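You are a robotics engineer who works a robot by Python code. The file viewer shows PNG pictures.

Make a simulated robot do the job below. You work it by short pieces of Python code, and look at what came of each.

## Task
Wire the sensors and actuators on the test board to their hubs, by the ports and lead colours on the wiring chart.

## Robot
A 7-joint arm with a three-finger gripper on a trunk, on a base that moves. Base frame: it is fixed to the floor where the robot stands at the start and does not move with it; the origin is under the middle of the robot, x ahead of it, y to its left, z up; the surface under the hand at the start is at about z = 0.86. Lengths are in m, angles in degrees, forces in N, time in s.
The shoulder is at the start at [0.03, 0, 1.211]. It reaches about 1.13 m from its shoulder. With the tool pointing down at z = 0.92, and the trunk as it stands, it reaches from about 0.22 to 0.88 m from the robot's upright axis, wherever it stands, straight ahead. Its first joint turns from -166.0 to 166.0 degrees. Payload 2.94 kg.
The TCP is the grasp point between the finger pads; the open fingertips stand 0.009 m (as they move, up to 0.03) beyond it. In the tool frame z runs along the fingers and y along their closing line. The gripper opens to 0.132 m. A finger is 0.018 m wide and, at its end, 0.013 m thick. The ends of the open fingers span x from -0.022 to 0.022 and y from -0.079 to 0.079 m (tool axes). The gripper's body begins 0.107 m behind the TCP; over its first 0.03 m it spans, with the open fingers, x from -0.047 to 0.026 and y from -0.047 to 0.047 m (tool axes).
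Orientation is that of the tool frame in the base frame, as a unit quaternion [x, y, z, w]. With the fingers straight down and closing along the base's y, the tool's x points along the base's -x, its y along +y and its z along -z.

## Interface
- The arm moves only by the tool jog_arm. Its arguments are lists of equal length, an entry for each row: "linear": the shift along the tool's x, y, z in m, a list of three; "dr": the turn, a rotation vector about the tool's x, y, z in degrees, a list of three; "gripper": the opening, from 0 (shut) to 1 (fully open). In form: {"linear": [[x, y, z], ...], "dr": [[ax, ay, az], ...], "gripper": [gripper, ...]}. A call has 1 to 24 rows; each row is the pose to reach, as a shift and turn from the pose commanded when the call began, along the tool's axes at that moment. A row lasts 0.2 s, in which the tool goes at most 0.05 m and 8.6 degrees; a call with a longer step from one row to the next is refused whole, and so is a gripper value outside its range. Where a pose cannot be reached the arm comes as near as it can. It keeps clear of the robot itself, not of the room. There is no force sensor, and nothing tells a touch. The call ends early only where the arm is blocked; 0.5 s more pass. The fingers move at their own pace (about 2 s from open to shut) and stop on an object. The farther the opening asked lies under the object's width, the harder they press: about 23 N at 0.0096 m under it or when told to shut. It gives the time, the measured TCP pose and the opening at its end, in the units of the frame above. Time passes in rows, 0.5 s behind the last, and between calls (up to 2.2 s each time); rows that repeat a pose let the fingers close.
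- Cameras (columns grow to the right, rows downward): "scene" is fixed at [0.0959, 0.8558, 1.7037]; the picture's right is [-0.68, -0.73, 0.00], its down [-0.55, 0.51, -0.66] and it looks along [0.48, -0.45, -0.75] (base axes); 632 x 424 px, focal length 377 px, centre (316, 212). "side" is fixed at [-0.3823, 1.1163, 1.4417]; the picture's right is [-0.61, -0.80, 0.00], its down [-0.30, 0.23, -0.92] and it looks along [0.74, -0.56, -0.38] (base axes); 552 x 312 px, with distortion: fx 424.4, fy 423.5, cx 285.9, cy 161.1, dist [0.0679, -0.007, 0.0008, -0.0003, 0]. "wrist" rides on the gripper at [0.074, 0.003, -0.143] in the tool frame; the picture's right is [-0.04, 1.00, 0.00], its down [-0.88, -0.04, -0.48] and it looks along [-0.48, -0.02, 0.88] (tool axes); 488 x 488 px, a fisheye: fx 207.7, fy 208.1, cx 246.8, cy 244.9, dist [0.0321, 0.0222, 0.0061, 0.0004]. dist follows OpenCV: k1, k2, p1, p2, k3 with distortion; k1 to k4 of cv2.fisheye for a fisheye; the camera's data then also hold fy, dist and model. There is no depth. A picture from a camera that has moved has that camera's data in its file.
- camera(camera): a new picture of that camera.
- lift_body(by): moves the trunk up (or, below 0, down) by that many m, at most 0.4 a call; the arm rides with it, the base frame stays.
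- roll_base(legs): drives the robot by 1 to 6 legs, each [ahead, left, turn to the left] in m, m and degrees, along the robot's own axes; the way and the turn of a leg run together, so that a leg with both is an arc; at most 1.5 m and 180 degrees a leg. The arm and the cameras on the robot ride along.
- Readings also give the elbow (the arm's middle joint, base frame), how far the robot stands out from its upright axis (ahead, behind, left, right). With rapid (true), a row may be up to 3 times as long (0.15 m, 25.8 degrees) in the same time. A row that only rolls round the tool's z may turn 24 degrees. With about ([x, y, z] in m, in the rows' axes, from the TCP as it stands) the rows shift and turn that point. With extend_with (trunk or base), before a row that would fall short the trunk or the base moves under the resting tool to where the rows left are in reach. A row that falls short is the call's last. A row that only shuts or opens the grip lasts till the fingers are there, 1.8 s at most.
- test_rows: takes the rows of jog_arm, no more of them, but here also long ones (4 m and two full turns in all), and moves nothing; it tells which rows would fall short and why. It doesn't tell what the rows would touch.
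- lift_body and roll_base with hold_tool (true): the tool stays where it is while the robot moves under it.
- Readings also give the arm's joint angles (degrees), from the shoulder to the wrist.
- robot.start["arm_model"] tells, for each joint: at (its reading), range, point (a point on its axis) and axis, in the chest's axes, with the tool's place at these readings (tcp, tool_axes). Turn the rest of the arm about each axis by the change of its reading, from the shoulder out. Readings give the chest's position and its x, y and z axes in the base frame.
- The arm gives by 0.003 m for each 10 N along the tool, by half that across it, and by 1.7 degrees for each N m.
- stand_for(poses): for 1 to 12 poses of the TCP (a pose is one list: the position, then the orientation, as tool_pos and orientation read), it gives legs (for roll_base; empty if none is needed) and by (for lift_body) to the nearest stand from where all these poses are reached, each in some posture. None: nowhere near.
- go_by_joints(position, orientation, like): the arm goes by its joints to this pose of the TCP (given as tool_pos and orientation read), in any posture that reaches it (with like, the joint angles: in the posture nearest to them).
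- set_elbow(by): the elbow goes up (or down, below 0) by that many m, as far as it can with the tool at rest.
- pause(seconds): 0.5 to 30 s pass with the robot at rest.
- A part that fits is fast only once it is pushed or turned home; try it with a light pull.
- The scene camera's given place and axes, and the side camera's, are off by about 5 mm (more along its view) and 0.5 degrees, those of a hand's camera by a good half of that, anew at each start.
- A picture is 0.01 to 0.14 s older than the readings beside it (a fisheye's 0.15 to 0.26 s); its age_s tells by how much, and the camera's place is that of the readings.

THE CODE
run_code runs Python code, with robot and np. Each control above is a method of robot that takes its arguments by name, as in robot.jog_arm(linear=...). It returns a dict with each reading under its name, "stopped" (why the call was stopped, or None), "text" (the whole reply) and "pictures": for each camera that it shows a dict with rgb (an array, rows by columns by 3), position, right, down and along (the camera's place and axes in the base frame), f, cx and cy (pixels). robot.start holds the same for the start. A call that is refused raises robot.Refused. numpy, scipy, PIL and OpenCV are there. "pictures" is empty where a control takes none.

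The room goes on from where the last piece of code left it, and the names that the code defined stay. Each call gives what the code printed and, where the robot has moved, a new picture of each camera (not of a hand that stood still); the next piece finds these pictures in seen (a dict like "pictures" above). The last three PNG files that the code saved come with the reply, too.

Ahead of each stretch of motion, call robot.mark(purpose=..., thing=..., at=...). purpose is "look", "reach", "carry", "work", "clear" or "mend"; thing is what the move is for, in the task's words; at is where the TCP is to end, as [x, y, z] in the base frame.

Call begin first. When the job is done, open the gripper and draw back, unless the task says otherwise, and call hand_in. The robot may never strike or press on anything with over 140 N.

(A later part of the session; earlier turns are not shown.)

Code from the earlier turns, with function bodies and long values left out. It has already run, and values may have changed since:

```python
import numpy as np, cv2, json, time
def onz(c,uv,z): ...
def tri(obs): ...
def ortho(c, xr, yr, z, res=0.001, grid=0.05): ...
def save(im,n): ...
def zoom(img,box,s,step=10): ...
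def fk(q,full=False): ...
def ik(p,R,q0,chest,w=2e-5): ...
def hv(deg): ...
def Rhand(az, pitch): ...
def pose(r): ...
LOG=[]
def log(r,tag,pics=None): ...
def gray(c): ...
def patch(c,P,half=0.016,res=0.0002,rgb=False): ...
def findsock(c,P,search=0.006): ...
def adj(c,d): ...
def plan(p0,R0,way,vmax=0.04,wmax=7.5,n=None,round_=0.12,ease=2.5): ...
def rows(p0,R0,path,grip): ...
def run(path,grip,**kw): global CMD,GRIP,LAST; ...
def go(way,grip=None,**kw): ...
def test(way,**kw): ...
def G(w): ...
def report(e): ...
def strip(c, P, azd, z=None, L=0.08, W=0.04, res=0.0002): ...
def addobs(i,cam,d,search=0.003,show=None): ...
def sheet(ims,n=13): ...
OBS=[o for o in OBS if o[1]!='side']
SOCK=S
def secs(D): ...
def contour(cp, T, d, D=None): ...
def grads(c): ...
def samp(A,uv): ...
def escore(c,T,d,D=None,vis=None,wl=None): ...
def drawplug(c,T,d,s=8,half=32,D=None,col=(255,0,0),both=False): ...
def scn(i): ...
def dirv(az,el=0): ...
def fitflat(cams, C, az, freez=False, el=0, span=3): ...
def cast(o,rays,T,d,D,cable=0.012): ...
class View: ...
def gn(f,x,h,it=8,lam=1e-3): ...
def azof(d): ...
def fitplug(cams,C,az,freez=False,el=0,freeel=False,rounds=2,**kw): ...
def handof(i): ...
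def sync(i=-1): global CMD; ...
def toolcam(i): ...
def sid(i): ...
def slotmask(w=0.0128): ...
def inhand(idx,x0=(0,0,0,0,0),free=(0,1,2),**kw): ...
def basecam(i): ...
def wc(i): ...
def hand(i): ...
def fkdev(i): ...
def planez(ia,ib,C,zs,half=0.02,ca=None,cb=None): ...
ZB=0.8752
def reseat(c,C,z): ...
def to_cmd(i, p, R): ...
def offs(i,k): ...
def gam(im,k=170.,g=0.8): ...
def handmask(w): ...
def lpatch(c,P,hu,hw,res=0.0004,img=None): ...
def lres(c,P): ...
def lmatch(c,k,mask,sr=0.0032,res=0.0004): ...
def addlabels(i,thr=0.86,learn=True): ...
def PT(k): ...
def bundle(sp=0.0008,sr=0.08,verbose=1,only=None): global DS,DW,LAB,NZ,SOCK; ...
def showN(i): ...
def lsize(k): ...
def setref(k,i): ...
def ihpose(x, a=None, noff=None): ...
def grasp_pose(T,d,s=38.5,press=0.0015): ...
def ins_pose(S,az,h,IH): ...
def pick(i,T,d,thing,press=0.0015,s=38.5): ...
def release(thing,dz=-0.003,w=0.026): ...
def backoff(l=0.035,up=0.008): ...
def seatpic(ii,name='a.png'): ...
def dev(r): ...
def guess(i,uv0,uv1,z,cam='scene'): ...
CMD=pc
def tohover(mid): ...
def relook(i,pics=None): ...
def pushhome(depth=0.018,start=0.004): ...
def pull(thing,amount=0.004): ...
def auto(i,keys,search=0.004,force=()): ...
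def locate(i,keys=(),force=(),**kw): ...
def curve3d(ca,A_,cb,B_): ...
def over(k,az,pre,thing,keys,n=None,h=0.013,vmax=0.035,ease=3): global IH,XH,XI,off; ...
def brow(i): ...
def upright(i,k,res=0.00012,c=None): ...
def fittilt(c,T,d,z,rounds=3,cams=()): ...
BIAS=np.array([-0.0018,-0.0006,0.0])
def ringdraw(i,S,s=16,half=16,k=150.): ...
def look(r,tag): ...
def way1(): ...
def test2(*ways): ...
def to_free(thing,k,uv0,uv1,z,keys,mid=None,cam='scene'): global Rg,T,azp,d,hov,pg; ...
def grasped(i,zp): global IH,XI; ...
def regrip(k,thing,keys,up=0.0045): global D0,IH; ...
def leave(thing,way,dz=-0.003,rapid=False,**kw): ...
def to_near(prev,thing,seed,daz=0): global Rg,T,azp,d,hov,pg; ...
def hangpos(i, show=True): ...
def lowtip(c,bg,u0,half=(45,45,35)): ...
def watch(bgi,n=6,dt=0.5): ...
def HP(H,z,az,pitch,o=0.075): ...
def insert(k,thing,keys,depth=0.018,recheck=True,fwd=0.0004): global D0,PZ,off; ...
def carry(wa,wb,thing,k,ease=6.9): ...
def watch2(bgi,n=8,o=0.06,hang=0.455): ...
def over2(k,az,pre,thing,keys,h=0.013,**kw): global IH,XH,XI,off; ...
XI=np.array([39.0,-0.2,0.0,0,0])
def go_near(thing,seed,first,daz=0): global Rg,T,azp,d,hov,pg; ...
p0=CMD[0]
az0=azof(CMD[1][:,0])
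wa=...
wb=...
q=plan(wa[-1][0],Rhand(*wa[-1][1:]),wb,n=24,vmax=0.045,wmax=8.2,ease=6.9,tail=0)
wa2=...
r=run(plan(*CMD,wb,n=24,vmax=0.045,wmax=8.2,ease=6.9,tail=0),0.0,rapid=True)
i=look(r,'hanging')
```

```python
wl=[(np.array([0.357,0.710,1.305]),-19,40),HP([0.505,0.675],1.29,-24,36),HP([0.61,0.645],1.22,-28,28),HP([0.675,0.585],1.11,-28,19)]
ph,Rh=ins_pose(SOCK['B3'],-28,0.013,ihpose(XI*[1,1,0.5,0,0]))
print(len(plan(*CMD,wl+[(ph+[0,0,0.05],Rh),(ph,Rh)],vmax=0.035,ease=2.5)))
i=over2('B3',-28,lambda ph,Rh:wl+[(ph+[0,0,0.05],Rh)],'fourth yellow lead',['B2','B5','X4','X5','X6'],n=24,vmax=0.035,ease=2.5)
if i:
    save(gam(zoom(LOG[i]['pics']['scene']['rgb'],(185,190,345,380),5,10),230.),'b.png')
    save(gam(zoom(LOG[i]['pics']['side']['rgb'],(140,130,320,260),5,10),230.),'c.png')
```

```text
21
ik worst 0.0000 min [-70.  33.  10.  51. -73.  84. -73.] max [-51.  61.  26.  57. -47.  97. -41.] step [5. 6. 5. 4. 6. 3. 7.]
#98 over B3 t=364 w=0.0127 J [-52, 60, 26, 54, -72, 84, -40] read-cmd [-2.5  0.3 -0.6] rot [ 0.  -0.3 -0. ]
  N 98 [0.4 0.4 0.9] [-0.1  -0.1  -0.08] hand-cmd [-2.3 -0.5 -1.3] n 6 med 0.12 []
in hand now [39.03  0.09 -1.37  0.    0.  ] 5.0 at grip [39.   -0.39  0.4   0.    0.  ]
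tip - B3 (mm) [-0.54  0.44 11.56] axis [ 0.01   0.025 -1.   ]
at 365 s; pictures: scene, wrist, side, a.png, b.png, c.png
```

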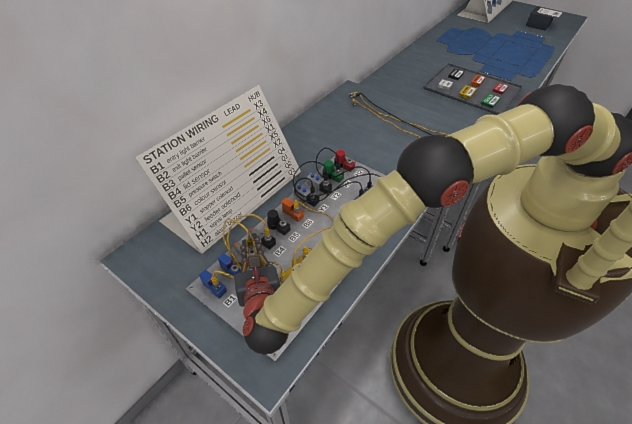

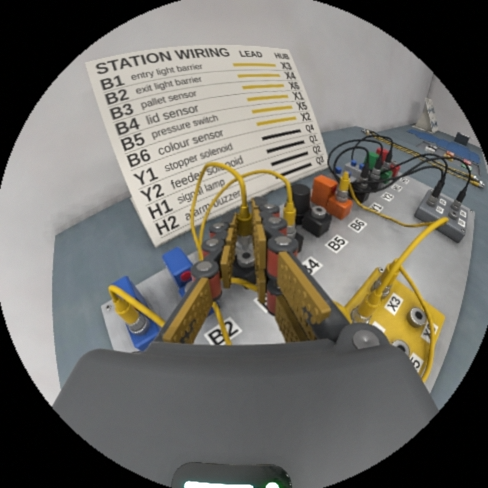

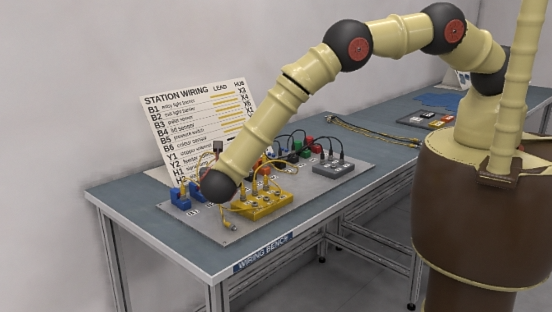

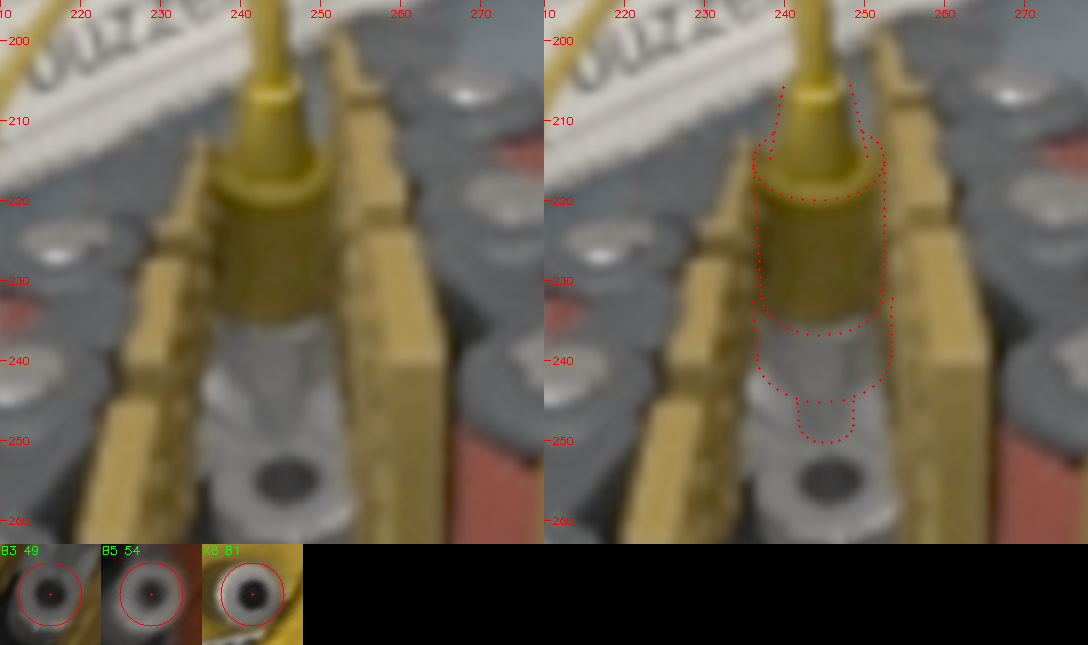

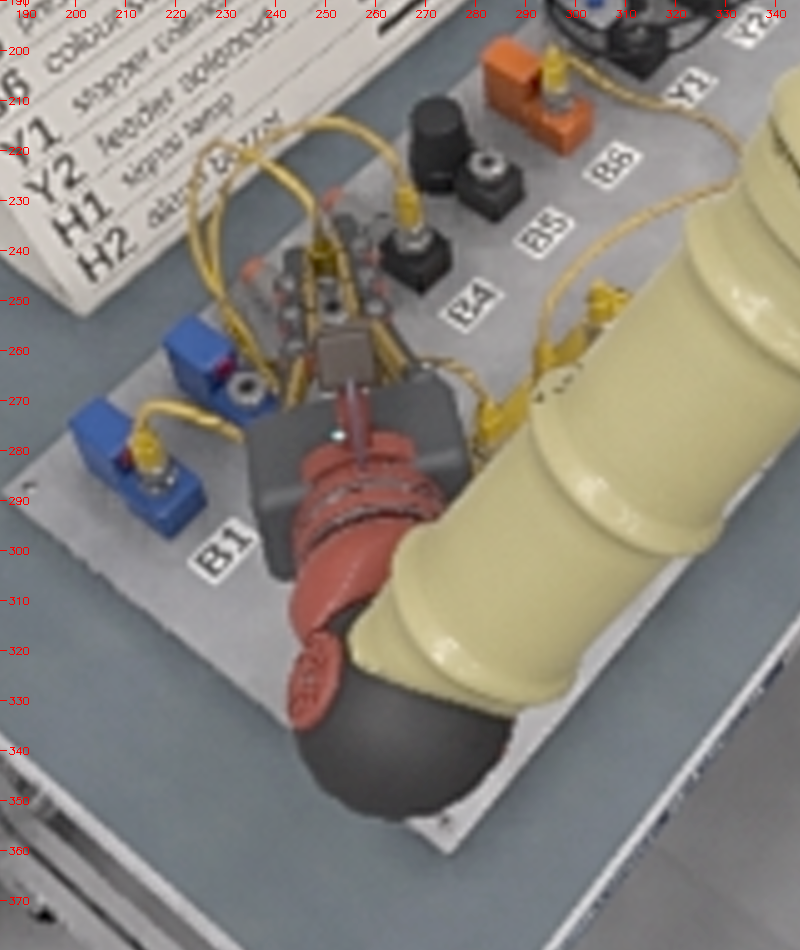

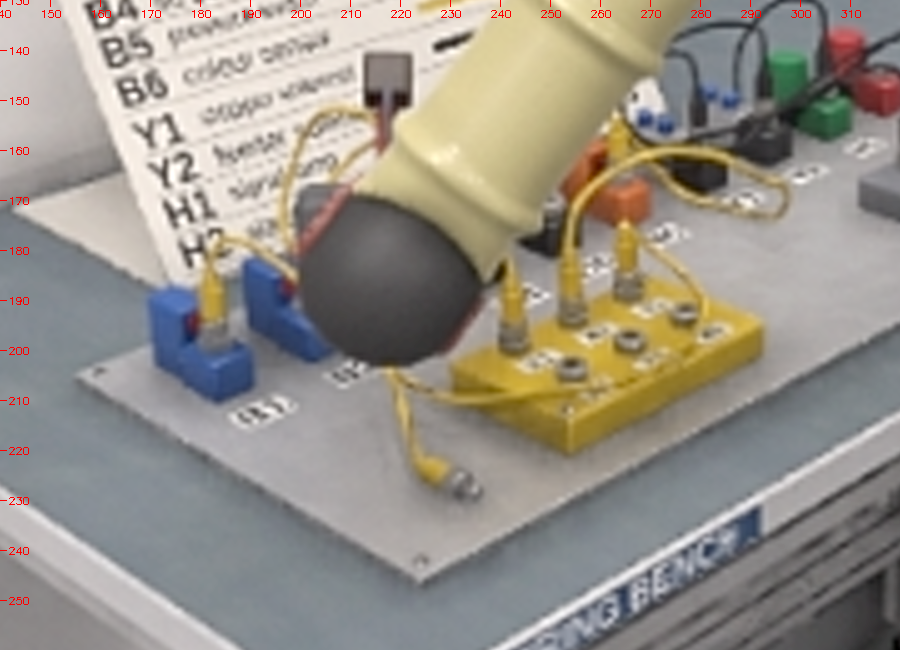

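```python
IH=ihpose([38.7,-0.1,-1.2,0,0]); off=offs(i,'B3')
print(insert('B3','fourth yellow lead',['B5','X6']))
j=len(LOG)-1
save(gam(zoom(LOG[j]['pics']['side']['rgb'],(170,170,290,260),7,10),230.),'c.png')
```

```text
tip - B3 (mm) [-0.49  0.52 11.89] axis [ 0.008  0.023 -1.   ]
#99 low B3 t=366 w=0.0127 J [-52, 61, 26, 53, -72, 83, -39] read-cmd [-1.7  0.9 -0.9] rot [-0.1 -0.4  0. ]
tip - B3 (mm) [ 0.65 -0.48  4.35] axis [ 0.008  0.023 -1.   ]
#100 entry B3 t=367 w=0.0127 J [-52, 62, 26, 52, -73, 83, -39] read-cmd [-2.9  0.1  0.5] rot [ 0.1 -0.2  0. ]
tip - B3 (mm) [ 0.41 -0.27 -2.88] axis [ 0.011  0.023 -1.   ]
entry lag [1.94 2.08 0.08] slip px 0.1
push lag [4.91 7.08 0.72]
#101 home B3 t=369 w=0.0127 J [-52, 64, 25, 51, -73, 84, -39] read-cmd [-3.5  1.   5.8] rot [-0.1  0.5  0.2]
  N 101 [-0.3 -0.1  1.7] [-0.13 -0.1  -0.15] hand-cmd [-2.1  0.3  5. ] n 6 med 0.11 []
tip - B3 (mm) [  1.05   0.54 -11.49] axis [ 0.023  0.019 -1.   ]
slip px -0.0
True
at 369 s; pictures: scene, wrist, side, a.png, c.png
```

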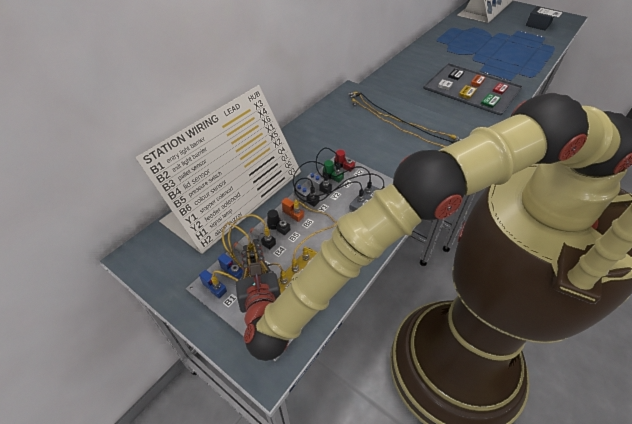

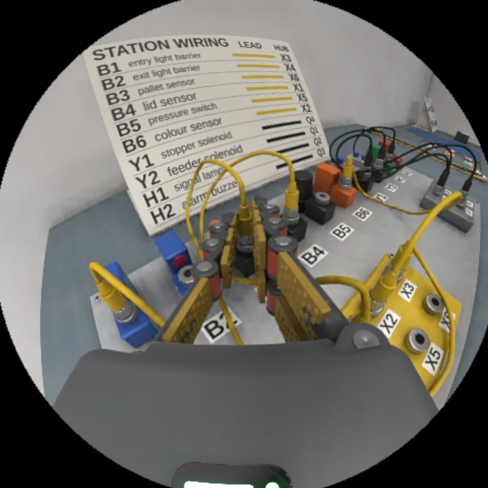

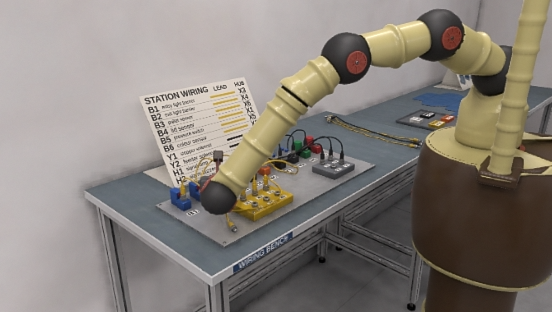

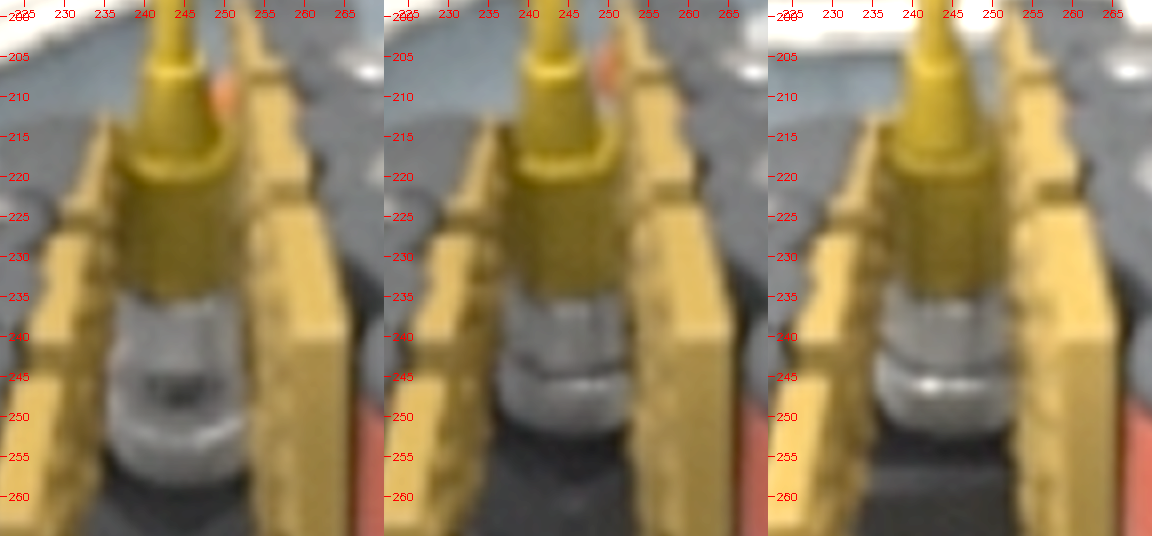

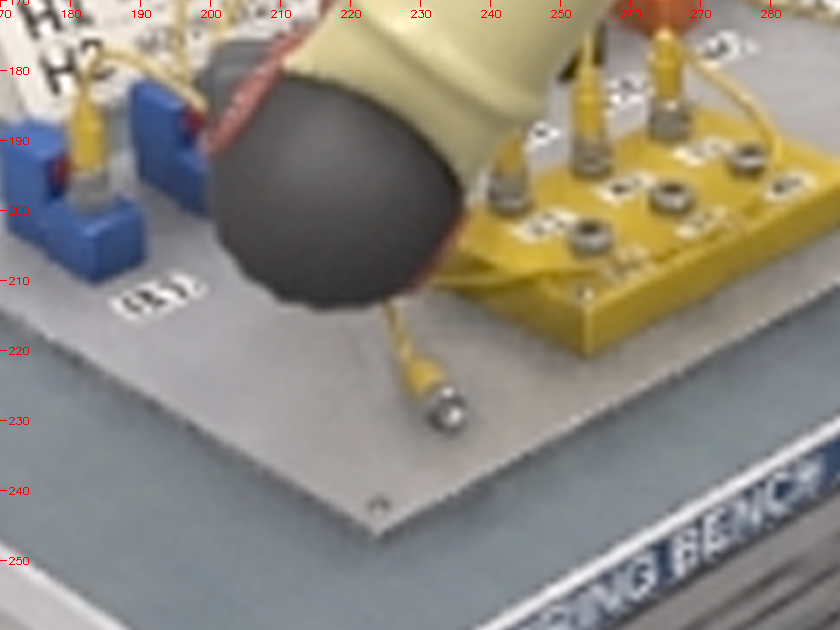

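```python
a,b=onz(sid(101),np.array([[235,230.],[226,219]]),ZB); print(a,b,azof(a-b))
T,d=a,hv(azof(a-b))
pg,Rg=grasp_pose(T,d); azp=azof(d)%360-180; hov=pg+[0.01,0,0.065]-BIAS
p=CMD[0]
way=[backoff(0.035,0.012),(p-hv(-28)*0.075+[0,0,0.12],-24,42),(hov+[0.01,0,0.05],azp,95),(hov,Rg)]
ok=test2(way); print(len(plan(*CMD,way,vmax=0.035,ease=2,tail=3)))
if ok and pull('fourth yellow lead in B3'):
    r=leave('fourth yellow lead in B3',way,vmax=0.035,ease=2,tail=3)
    i=look(r,'above free'); locate(i,['X4','X5','X6'])
    save(gam(zoom(LOG[i]['pics']['wrist']['rgb'],(180,110,320,260),6,10),230.),'a.png')
    save(gam(zoom(LOG[i]['pics']['side']['rgb'],(140,130,320,260),5,10),230.),'c.png')
```

```text
[0.4288 0.6585 0.8752] [0.4902 0.6491 0.8752] 171.23766340343124
ik worst 0.0000 min [ -54.   36.   21.   50.  -73.   54. -125.] max [-37.  65.  25.  68.  17.  84. -40.] step [ 4. 12.  1.  7. 17.  9. 17.]
17
pull lag [-1.25 -2.9  -0.66] hand rose 1.1 mm of 11.1
#102 above free t=375 w=0.0276 J [-37, 44, 20, 65, 17, 59, -124] read-cmd [-2.3 -0.4  0.9] rot [-0.2 -0.1  0.1]
  N 102 [ 0.4 -0.2  0.3] [-0.01  0.02 -0.04] hand-cmd [-2.4 -0.8  0.5] n 6 med 0.06 []
at 375 s; pictures: scene, wrist, side, a.png, c.png
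```

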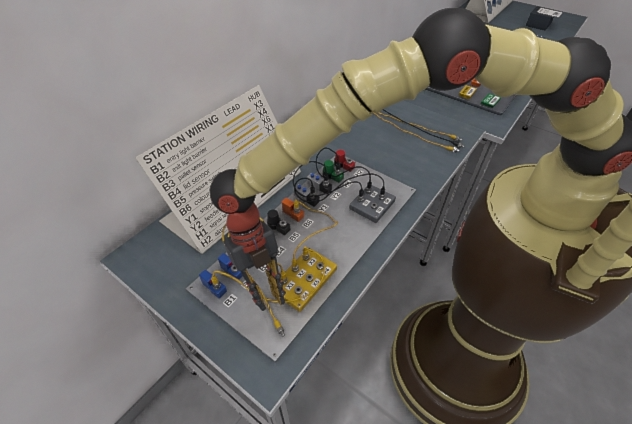

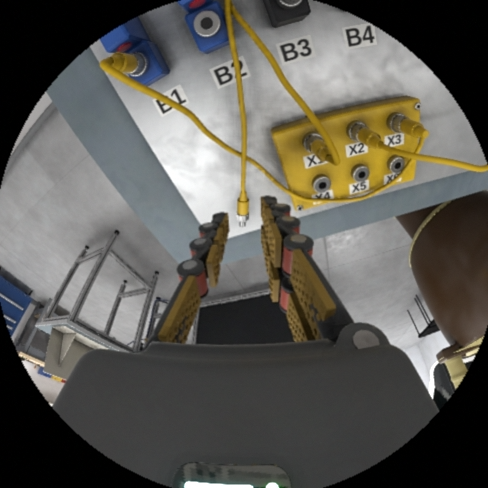

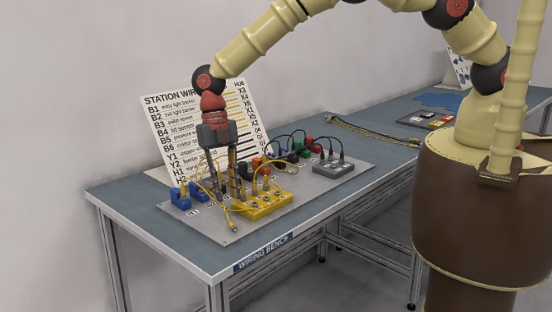

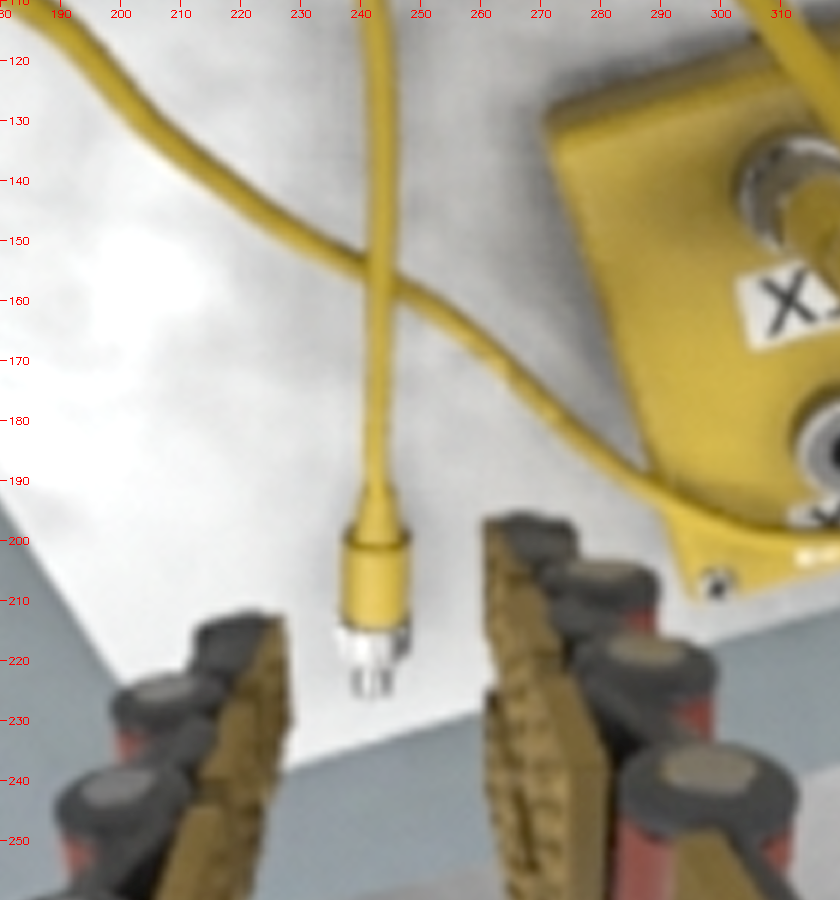

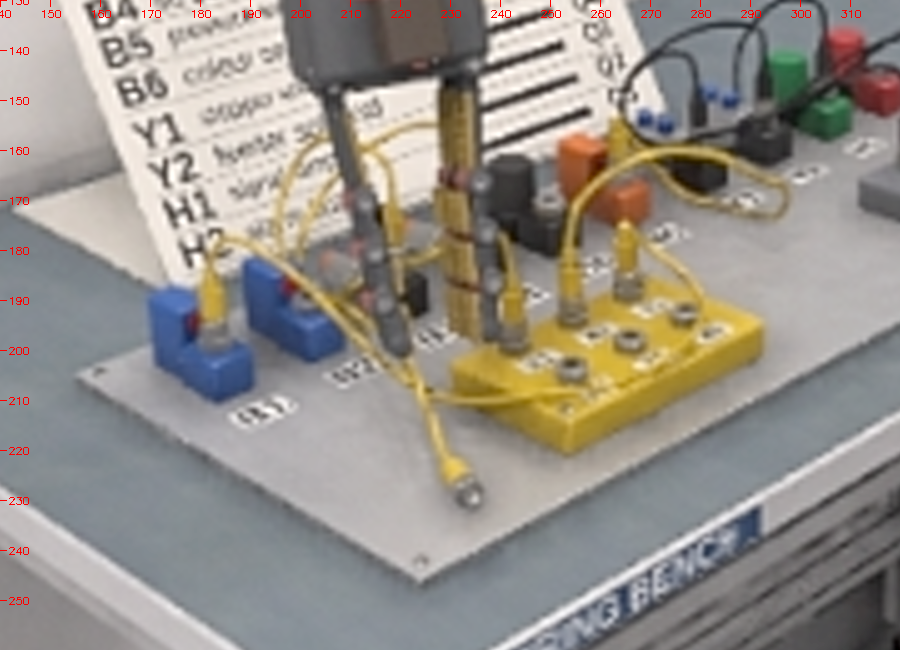

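```python
T,d=guess(i,(242,225),(243,191),ZB,'wrist')
T,d,s=fitplug([wc(i)],T-0.025*d,azof(d),margin=4,rounds=3); print(T,azof(d),s)
a,b,s2=fittilt(wc(i),T,d,ZB); print('tilt %.1f'%np.degrees(np.arcsin(b[2])),round(s2,1),a)
a2,b2,s2=fittilt(wc(i),T,d,ZB+0.0005,cams=(scn(i),)); print('tilt %.1f'%np.degrees(np.arcsin(b2[2])),round(s2,1),a2)
save(np.hstack([drawplug(wc(i),T,d,8,24),drawplug(wc(i),a,b,8,24),drawplug(scn(i),T,d,12,16),drawplug(scn(i),a2,b2,12,16)]),'a.png')
curve3d(scn(i),[(272,317),(268,309),(262,296)],sid(i),[(229,219),(226,211),(222,204),(212,192)])
save(gam(zoom(LOG[i]['pics']['scene']['rgb'],(185,210,325,360),6,10),230.),'b.png')
```

```text
plug [0.4145 0.6671 0.8752] 166.9 4.3
[0.4144 0.667  0.8752] 167.13845540190678 4.199117403452058
tilt -1.2 4.2 [0.4147 0.667  0.875 ]
tilt -1.3 4.0 [0.4151 0.6669 0.8754]
(272, 317) [[0.449, 0.667, 0.917]]
(268, 309) [[0.469, 0.663, 0.921]]
(262, 296) [[0.506, 0.651, 0.917]]
at 375 s; pictures: a.png, b.png
```

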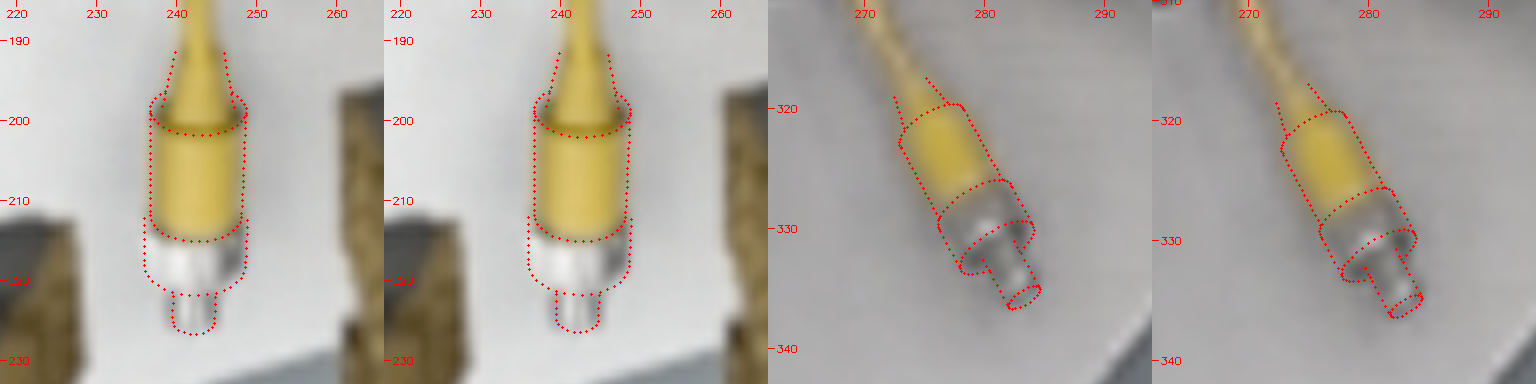

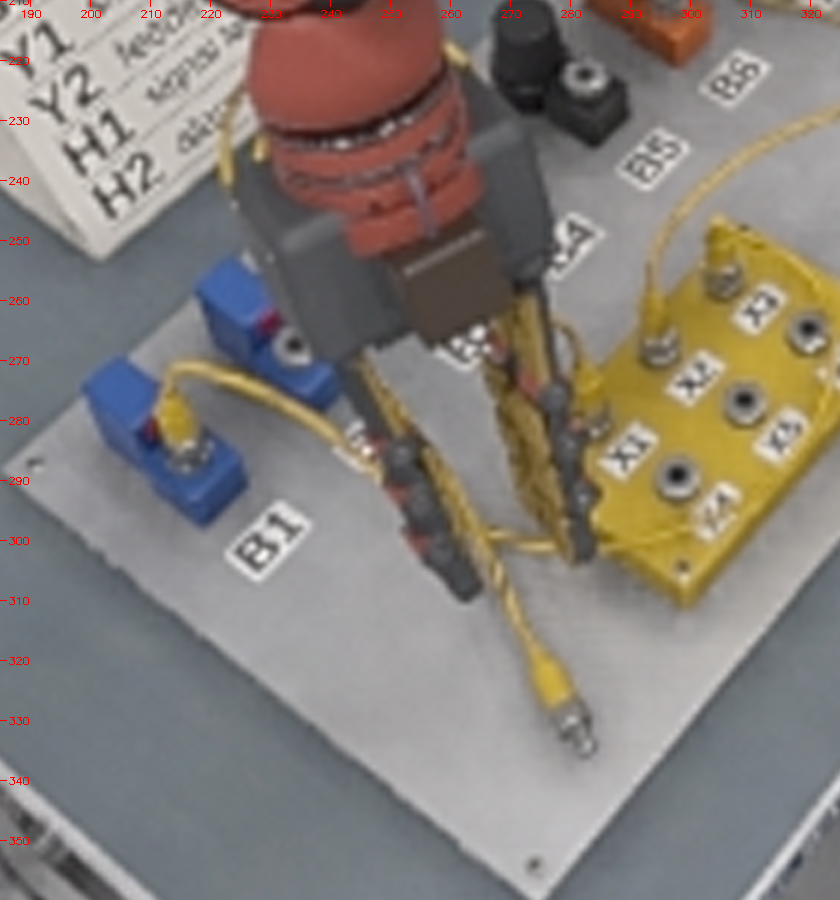

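```python
r=pick(i,T,d,'fourth yellow lead, free plug',s=39.8,press=0.0008)
i=look(r,'closed'); print(grasped(i,ZB))
save(gam(zoom(LOG[i]['pics']['side']['rgb'],(140,130,320,260),5,10),230.),'c.png')
```

```text
#103 closed t=378 w=0.0129 J [-39, 47, 23, 65, 19, 52, -122] read-cmd [-1.8 -1.1  1.1] rot [-0.3 -0.1  0.2]
in hand [40.5  -0.34  0.42  0.    0.  ] 5.0 low corner z 0.8664 tip z-plane -0.1 mm
True
at 378 s; pictures: scene, wrist, side, g.png, c.png
```

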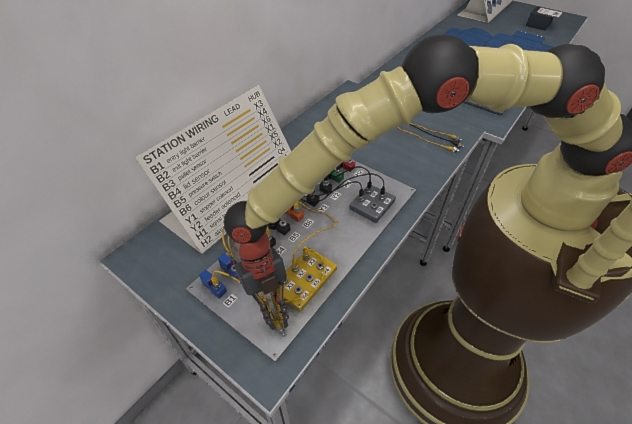

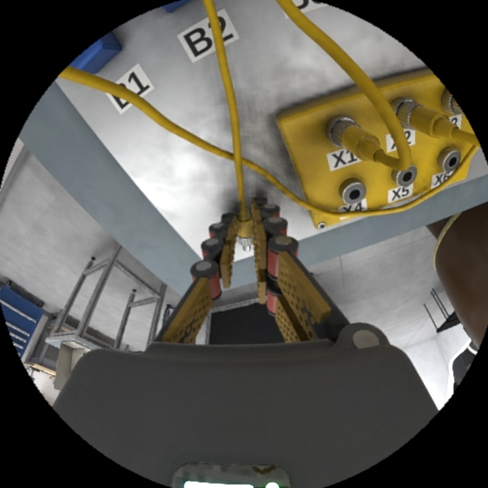

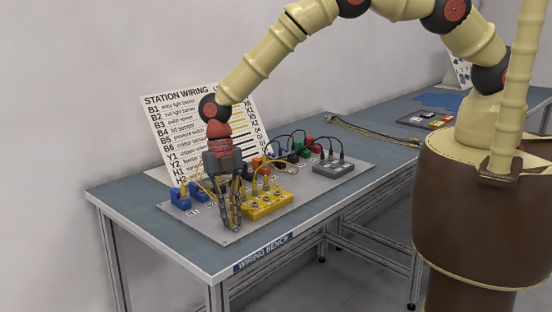

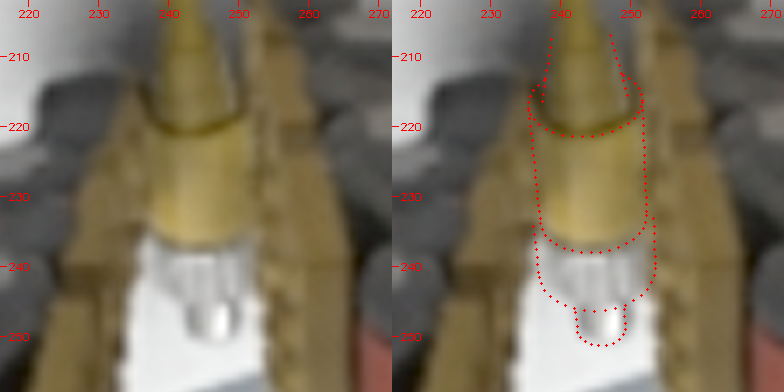

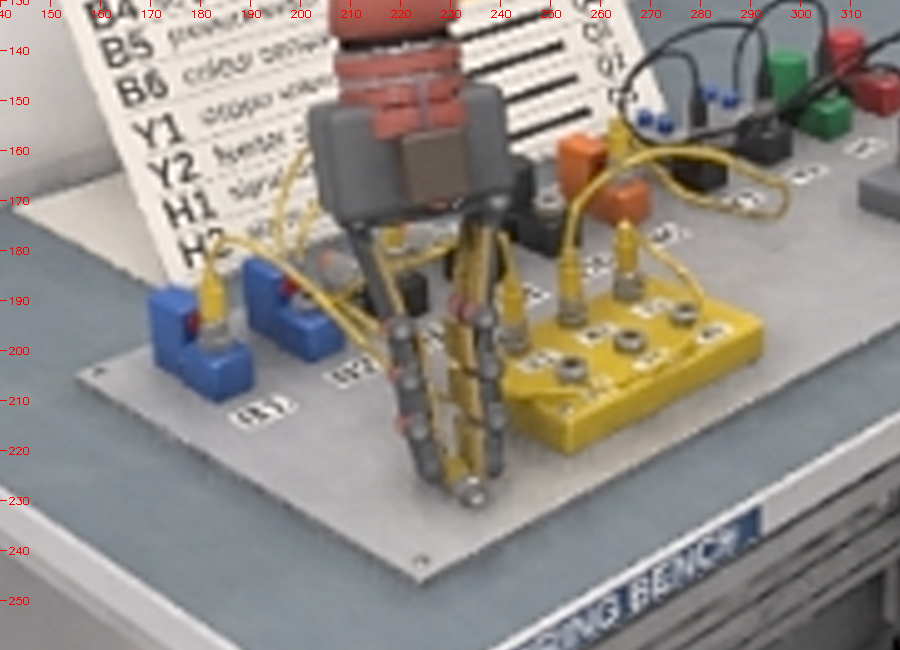

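```python
p0=CMD[0]; az0=azof(CMD[1][:,0]); print(p0,az0)
w1=[(p0+[0.003,0,0.05],az0,104),([0.475,0.645,1.10],-10,70),([0.52,0.60,1.26],-3,40),([0.545,0.515,1.255],5,24),([0.54,0.495,1.10],10,16)]
ph,Rh=ins_pose(SOCK['X6'],10,0.013,ihpose(XI*[1,1,0.5,0,0]))
w2=[([0.47,0.483,1.065],10,16),(ph+[0,0,0.04],Rh),(ph,Rh)]
ok=test2(w1,w2); print(len(plan(*CMD,w1,vmax=0.04,ease=2,tail=0)))
if ok:
    robot.mark(purpose='carry',thing='fourth yellow lead to X6',at=ph.tolist())
    r=go(w1,0.0,vmax=0.04,ease=2,tail=0); i=look(r,'before X6'); locate(i,['X6','X5','X4','B5','B2'])
    save(gam(zoom(LOG[i]['pics']['scene']['rgb'],(185,170,365,330),5,10),230.),'a.png')
    save(gam(zoom(LOG[i]['pics']['side']['rgb'],(160,100,340,230),5,10),230.),'b.png')
```

```text
[0.4562 0.6588 0.9002] -12.861544598093257
ik worst 0.0000 min [ -63.   -1.   22.   64. -110.   52. -121.] max [-39.  47.  63. 100.  19.  72.  -8.] step [ 6. 10. 10. 10. 21.  4. 18.]
18
#104 before X6 t=382 w=0.0129 J [-53, 6, 51, 100, -110, 65, -22] read-cmd [-2.3 -1.5 -1. ] rot [-0.1 -0.4 -0. ]
  N 104 [0.8 0.4 1.5] [-0.04 -0.03 -0.08] hand-cmd [-1.3 -2.2 -2.3] n 7 med 0.07 []
at 382 s; pictures: scene, wrist, side, a.png, b.png
```

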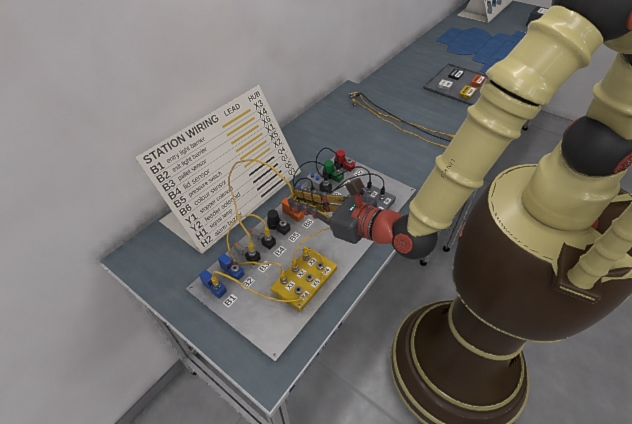

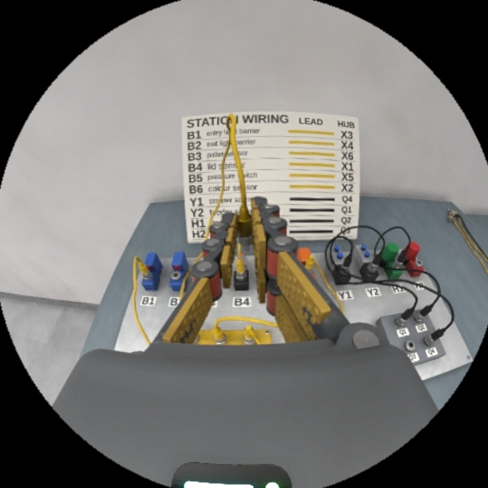

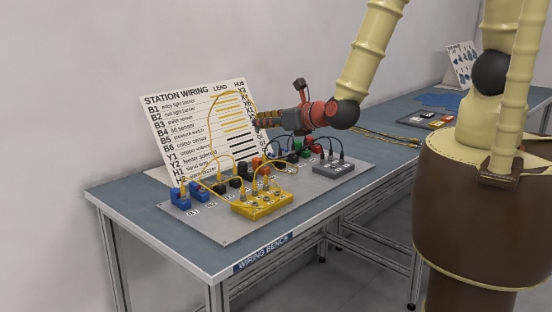

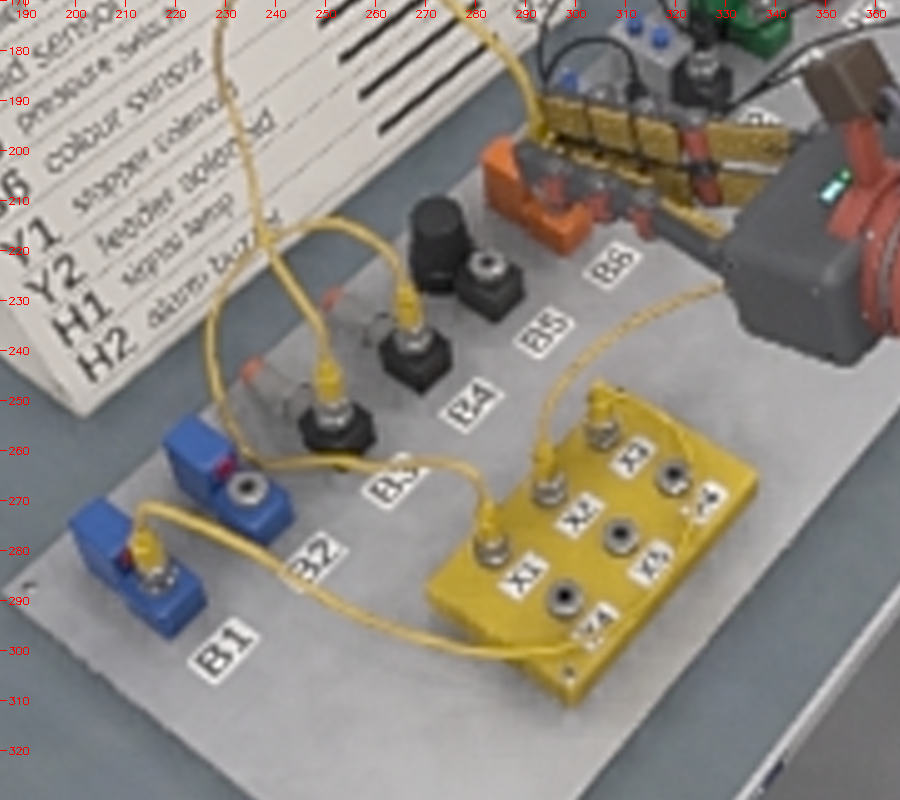

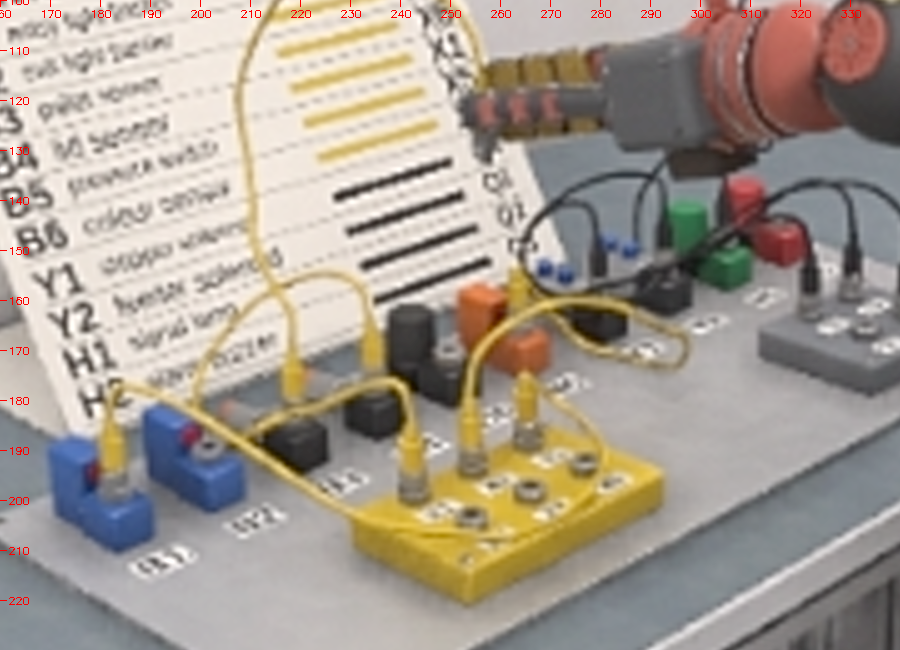

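```python
i=over2('X6',10,lambda ph,Rh:[([0.475,0.483,1.07],10,16),(ph+[0,0,0.045],Rh)],'fourth yellow lead',['X5','X4','B5','B2'],vmax=0.025,ease=2,tail=4)
save(gam(zoom(LOG[i]['pics']['scene']['rgb'],(185,170,365,330),5,10),230.),'b.png')
save(gam(zoom(LOG[i]['pics']['wrist']['rgb'],(130,190,320,350),5,10),200.),'c.png')
```

```text
ik worst 0.0000 min [ -62.    8.   51.   91. -110.   65.  -21.] max [ -53.   22.   60.  101. -105.   72.   -7.] step [7. 8. 4. 6. 5. 3. 7.]
#105 over X6 t=384 w=0.0129 J [-63, 21, 60, 92, -106, 72, -7] read-cmd [-2.5  0.3 -0.3] rot [ 0.1 -0.7 -0. ]
  N 105 [ 0.4 -0.6 -0. ] [-0.07 -0.08 -0.05] hand-cmd [-1.9 -0.2  0.2] n 10 med 0.17 [('B2', 0.5)]
in hand now [40.45  0.41  0.36  0.    0.  ] 5.4 at grip [40.5  -0.34  0.42  0.    0.  ]
tip - X6 (mm) [-0.33 -0.45 12.97] axis [-0.009 -0.005 -1.   ]
at 384 s; pictures: scene, wrist, side, a.png, b.png, c.png
```

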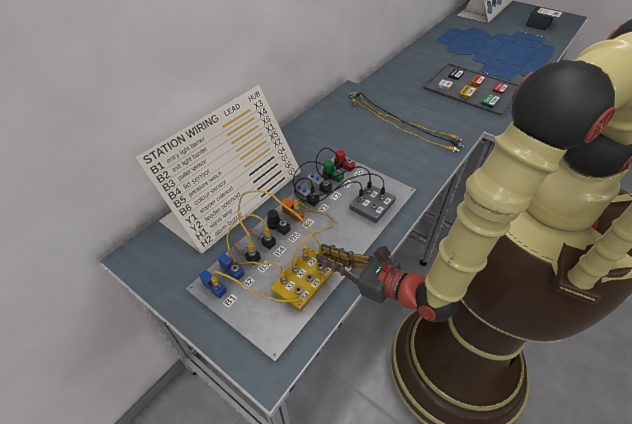

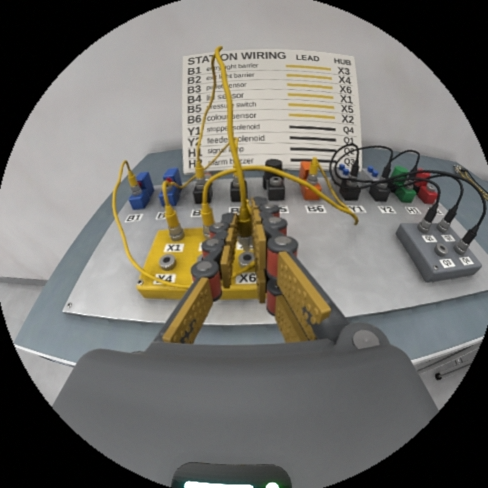

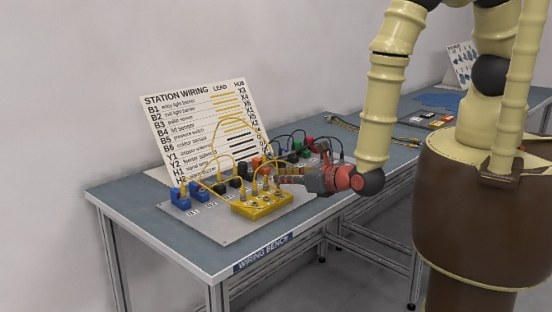

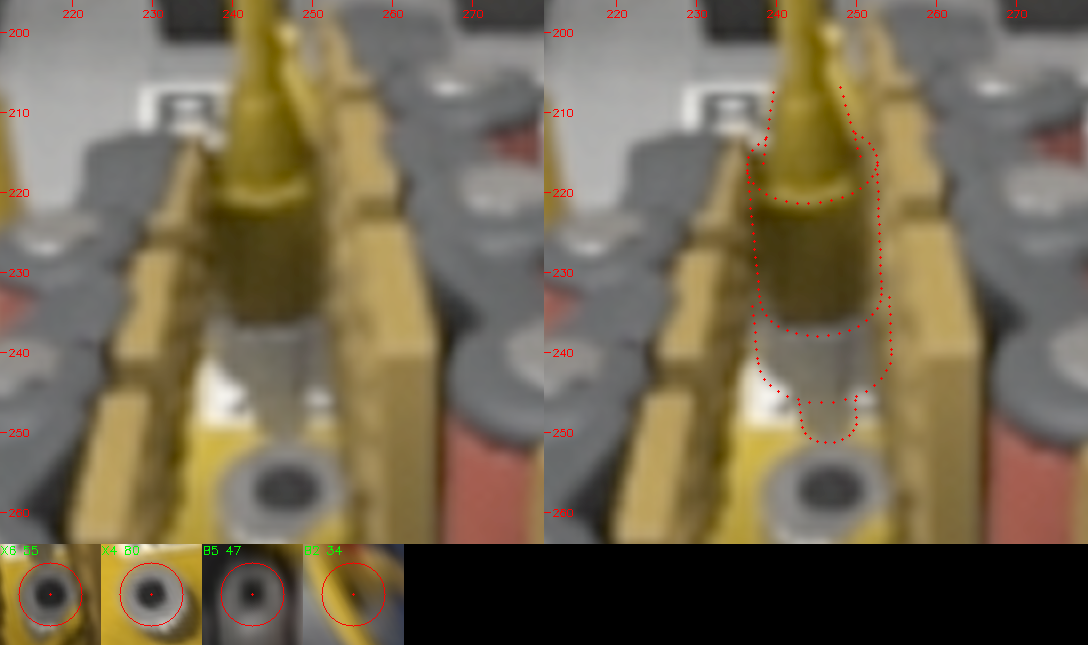

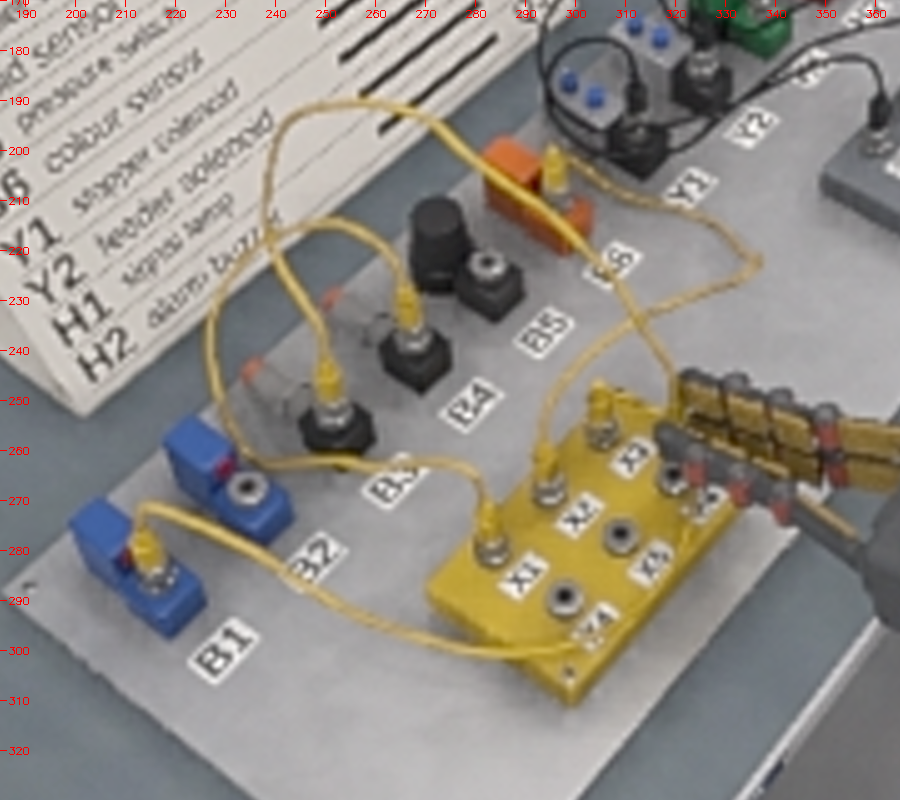

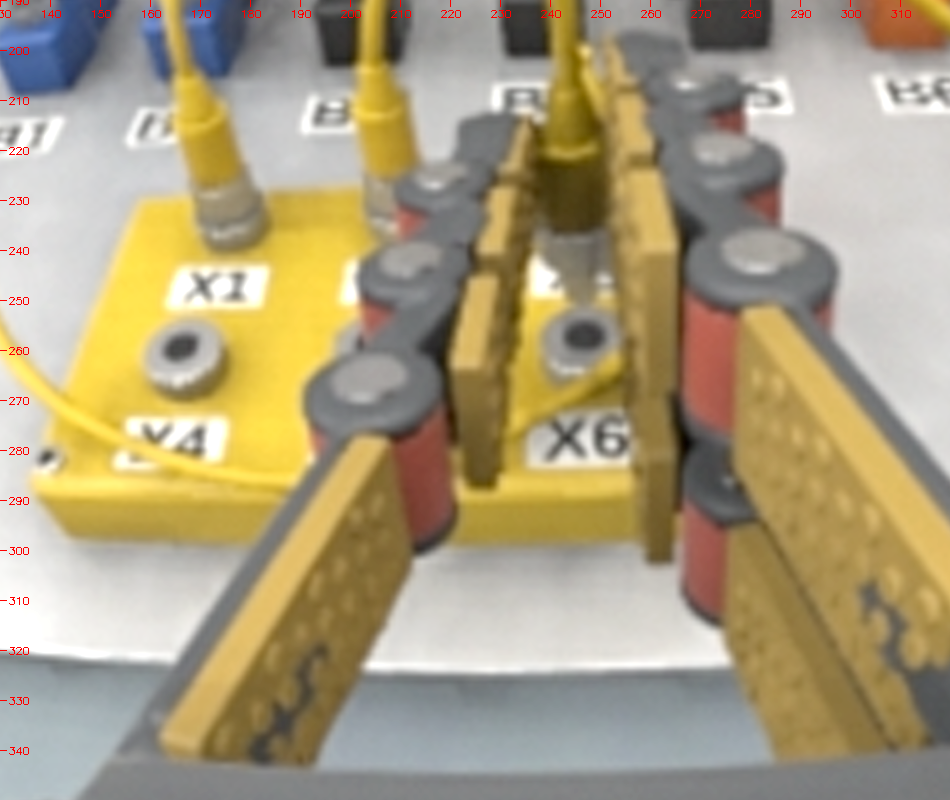

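```python
OBS[:]=[o for o in OBS if not (o[0]==105 and o[2]=='B2')]; locate(i)
IH=ihpose([40.45,0.05,0.3,0,0]); off=offs(i,'X6')
print(insert('X6','fourth yellow lead',['X4','B5']))
j=len(LOG)-1
save(gam(zoom(LOG[j]['pics']['wrist']['rgb'],(130,190,320,350),5,10),200.),'b.png')
```

```text
N 105 [ 0.3 -0.5  0.1] [-0.09 -0.09 -0.07] hand-cmd [-1.9 -0.2  0.1] n 9 med 0.13 []
tip - X6 (mm) [-0.35 -0.07 12.94] axis [-0.008 -0.003 -1.   ]
#106 low X6 t=385 w=0.0129 J [-63, 23, 60, 91, -106, 72, -6] read-cmd [-2.1 -0.5 -0.6] rot [ 0.3 -0.2  0.1]
tip - X6 (mm) [ 0.12 -0.36  4.08] axis [-0.003  0.001 -1.   ]
#107 entry X6 t=386 w=0.0129 J [-63, 24, 60, 90, -106, 72, -5] read-cmd [-2.4 -1.4  0.4] rot [0.2 0.3 0.2]
tip - X6 (mm) [ 0.27 -0.15 -3.01] axis [ 0.003  0.004 -1.   ]
entry lag [0.68 1.14 0.31] slip px 0.0
push lag [4.27 5.94 1.06]
#108 home X6 t=388 w=0.0129 J [-63, 26, 60, 88, -106, 73, -5] read-cmd [-2.7  0.2  5. ] rot [0.  0.9 0.3]
  N 108 [ 1.   0.1 -1.4] [-0.05 -0.03 -0.08] hand-cmd [-3.5 -1.1  5.9] n 5 med 0.08 []
tip - X6 (mm) [ -0.07  -0.32 -11.61] axis [ 0.016  0.007 -1.   ]
slip px 0.0
True
at 388 s; pictures: scene, wrist, side, a.png, b.png
```

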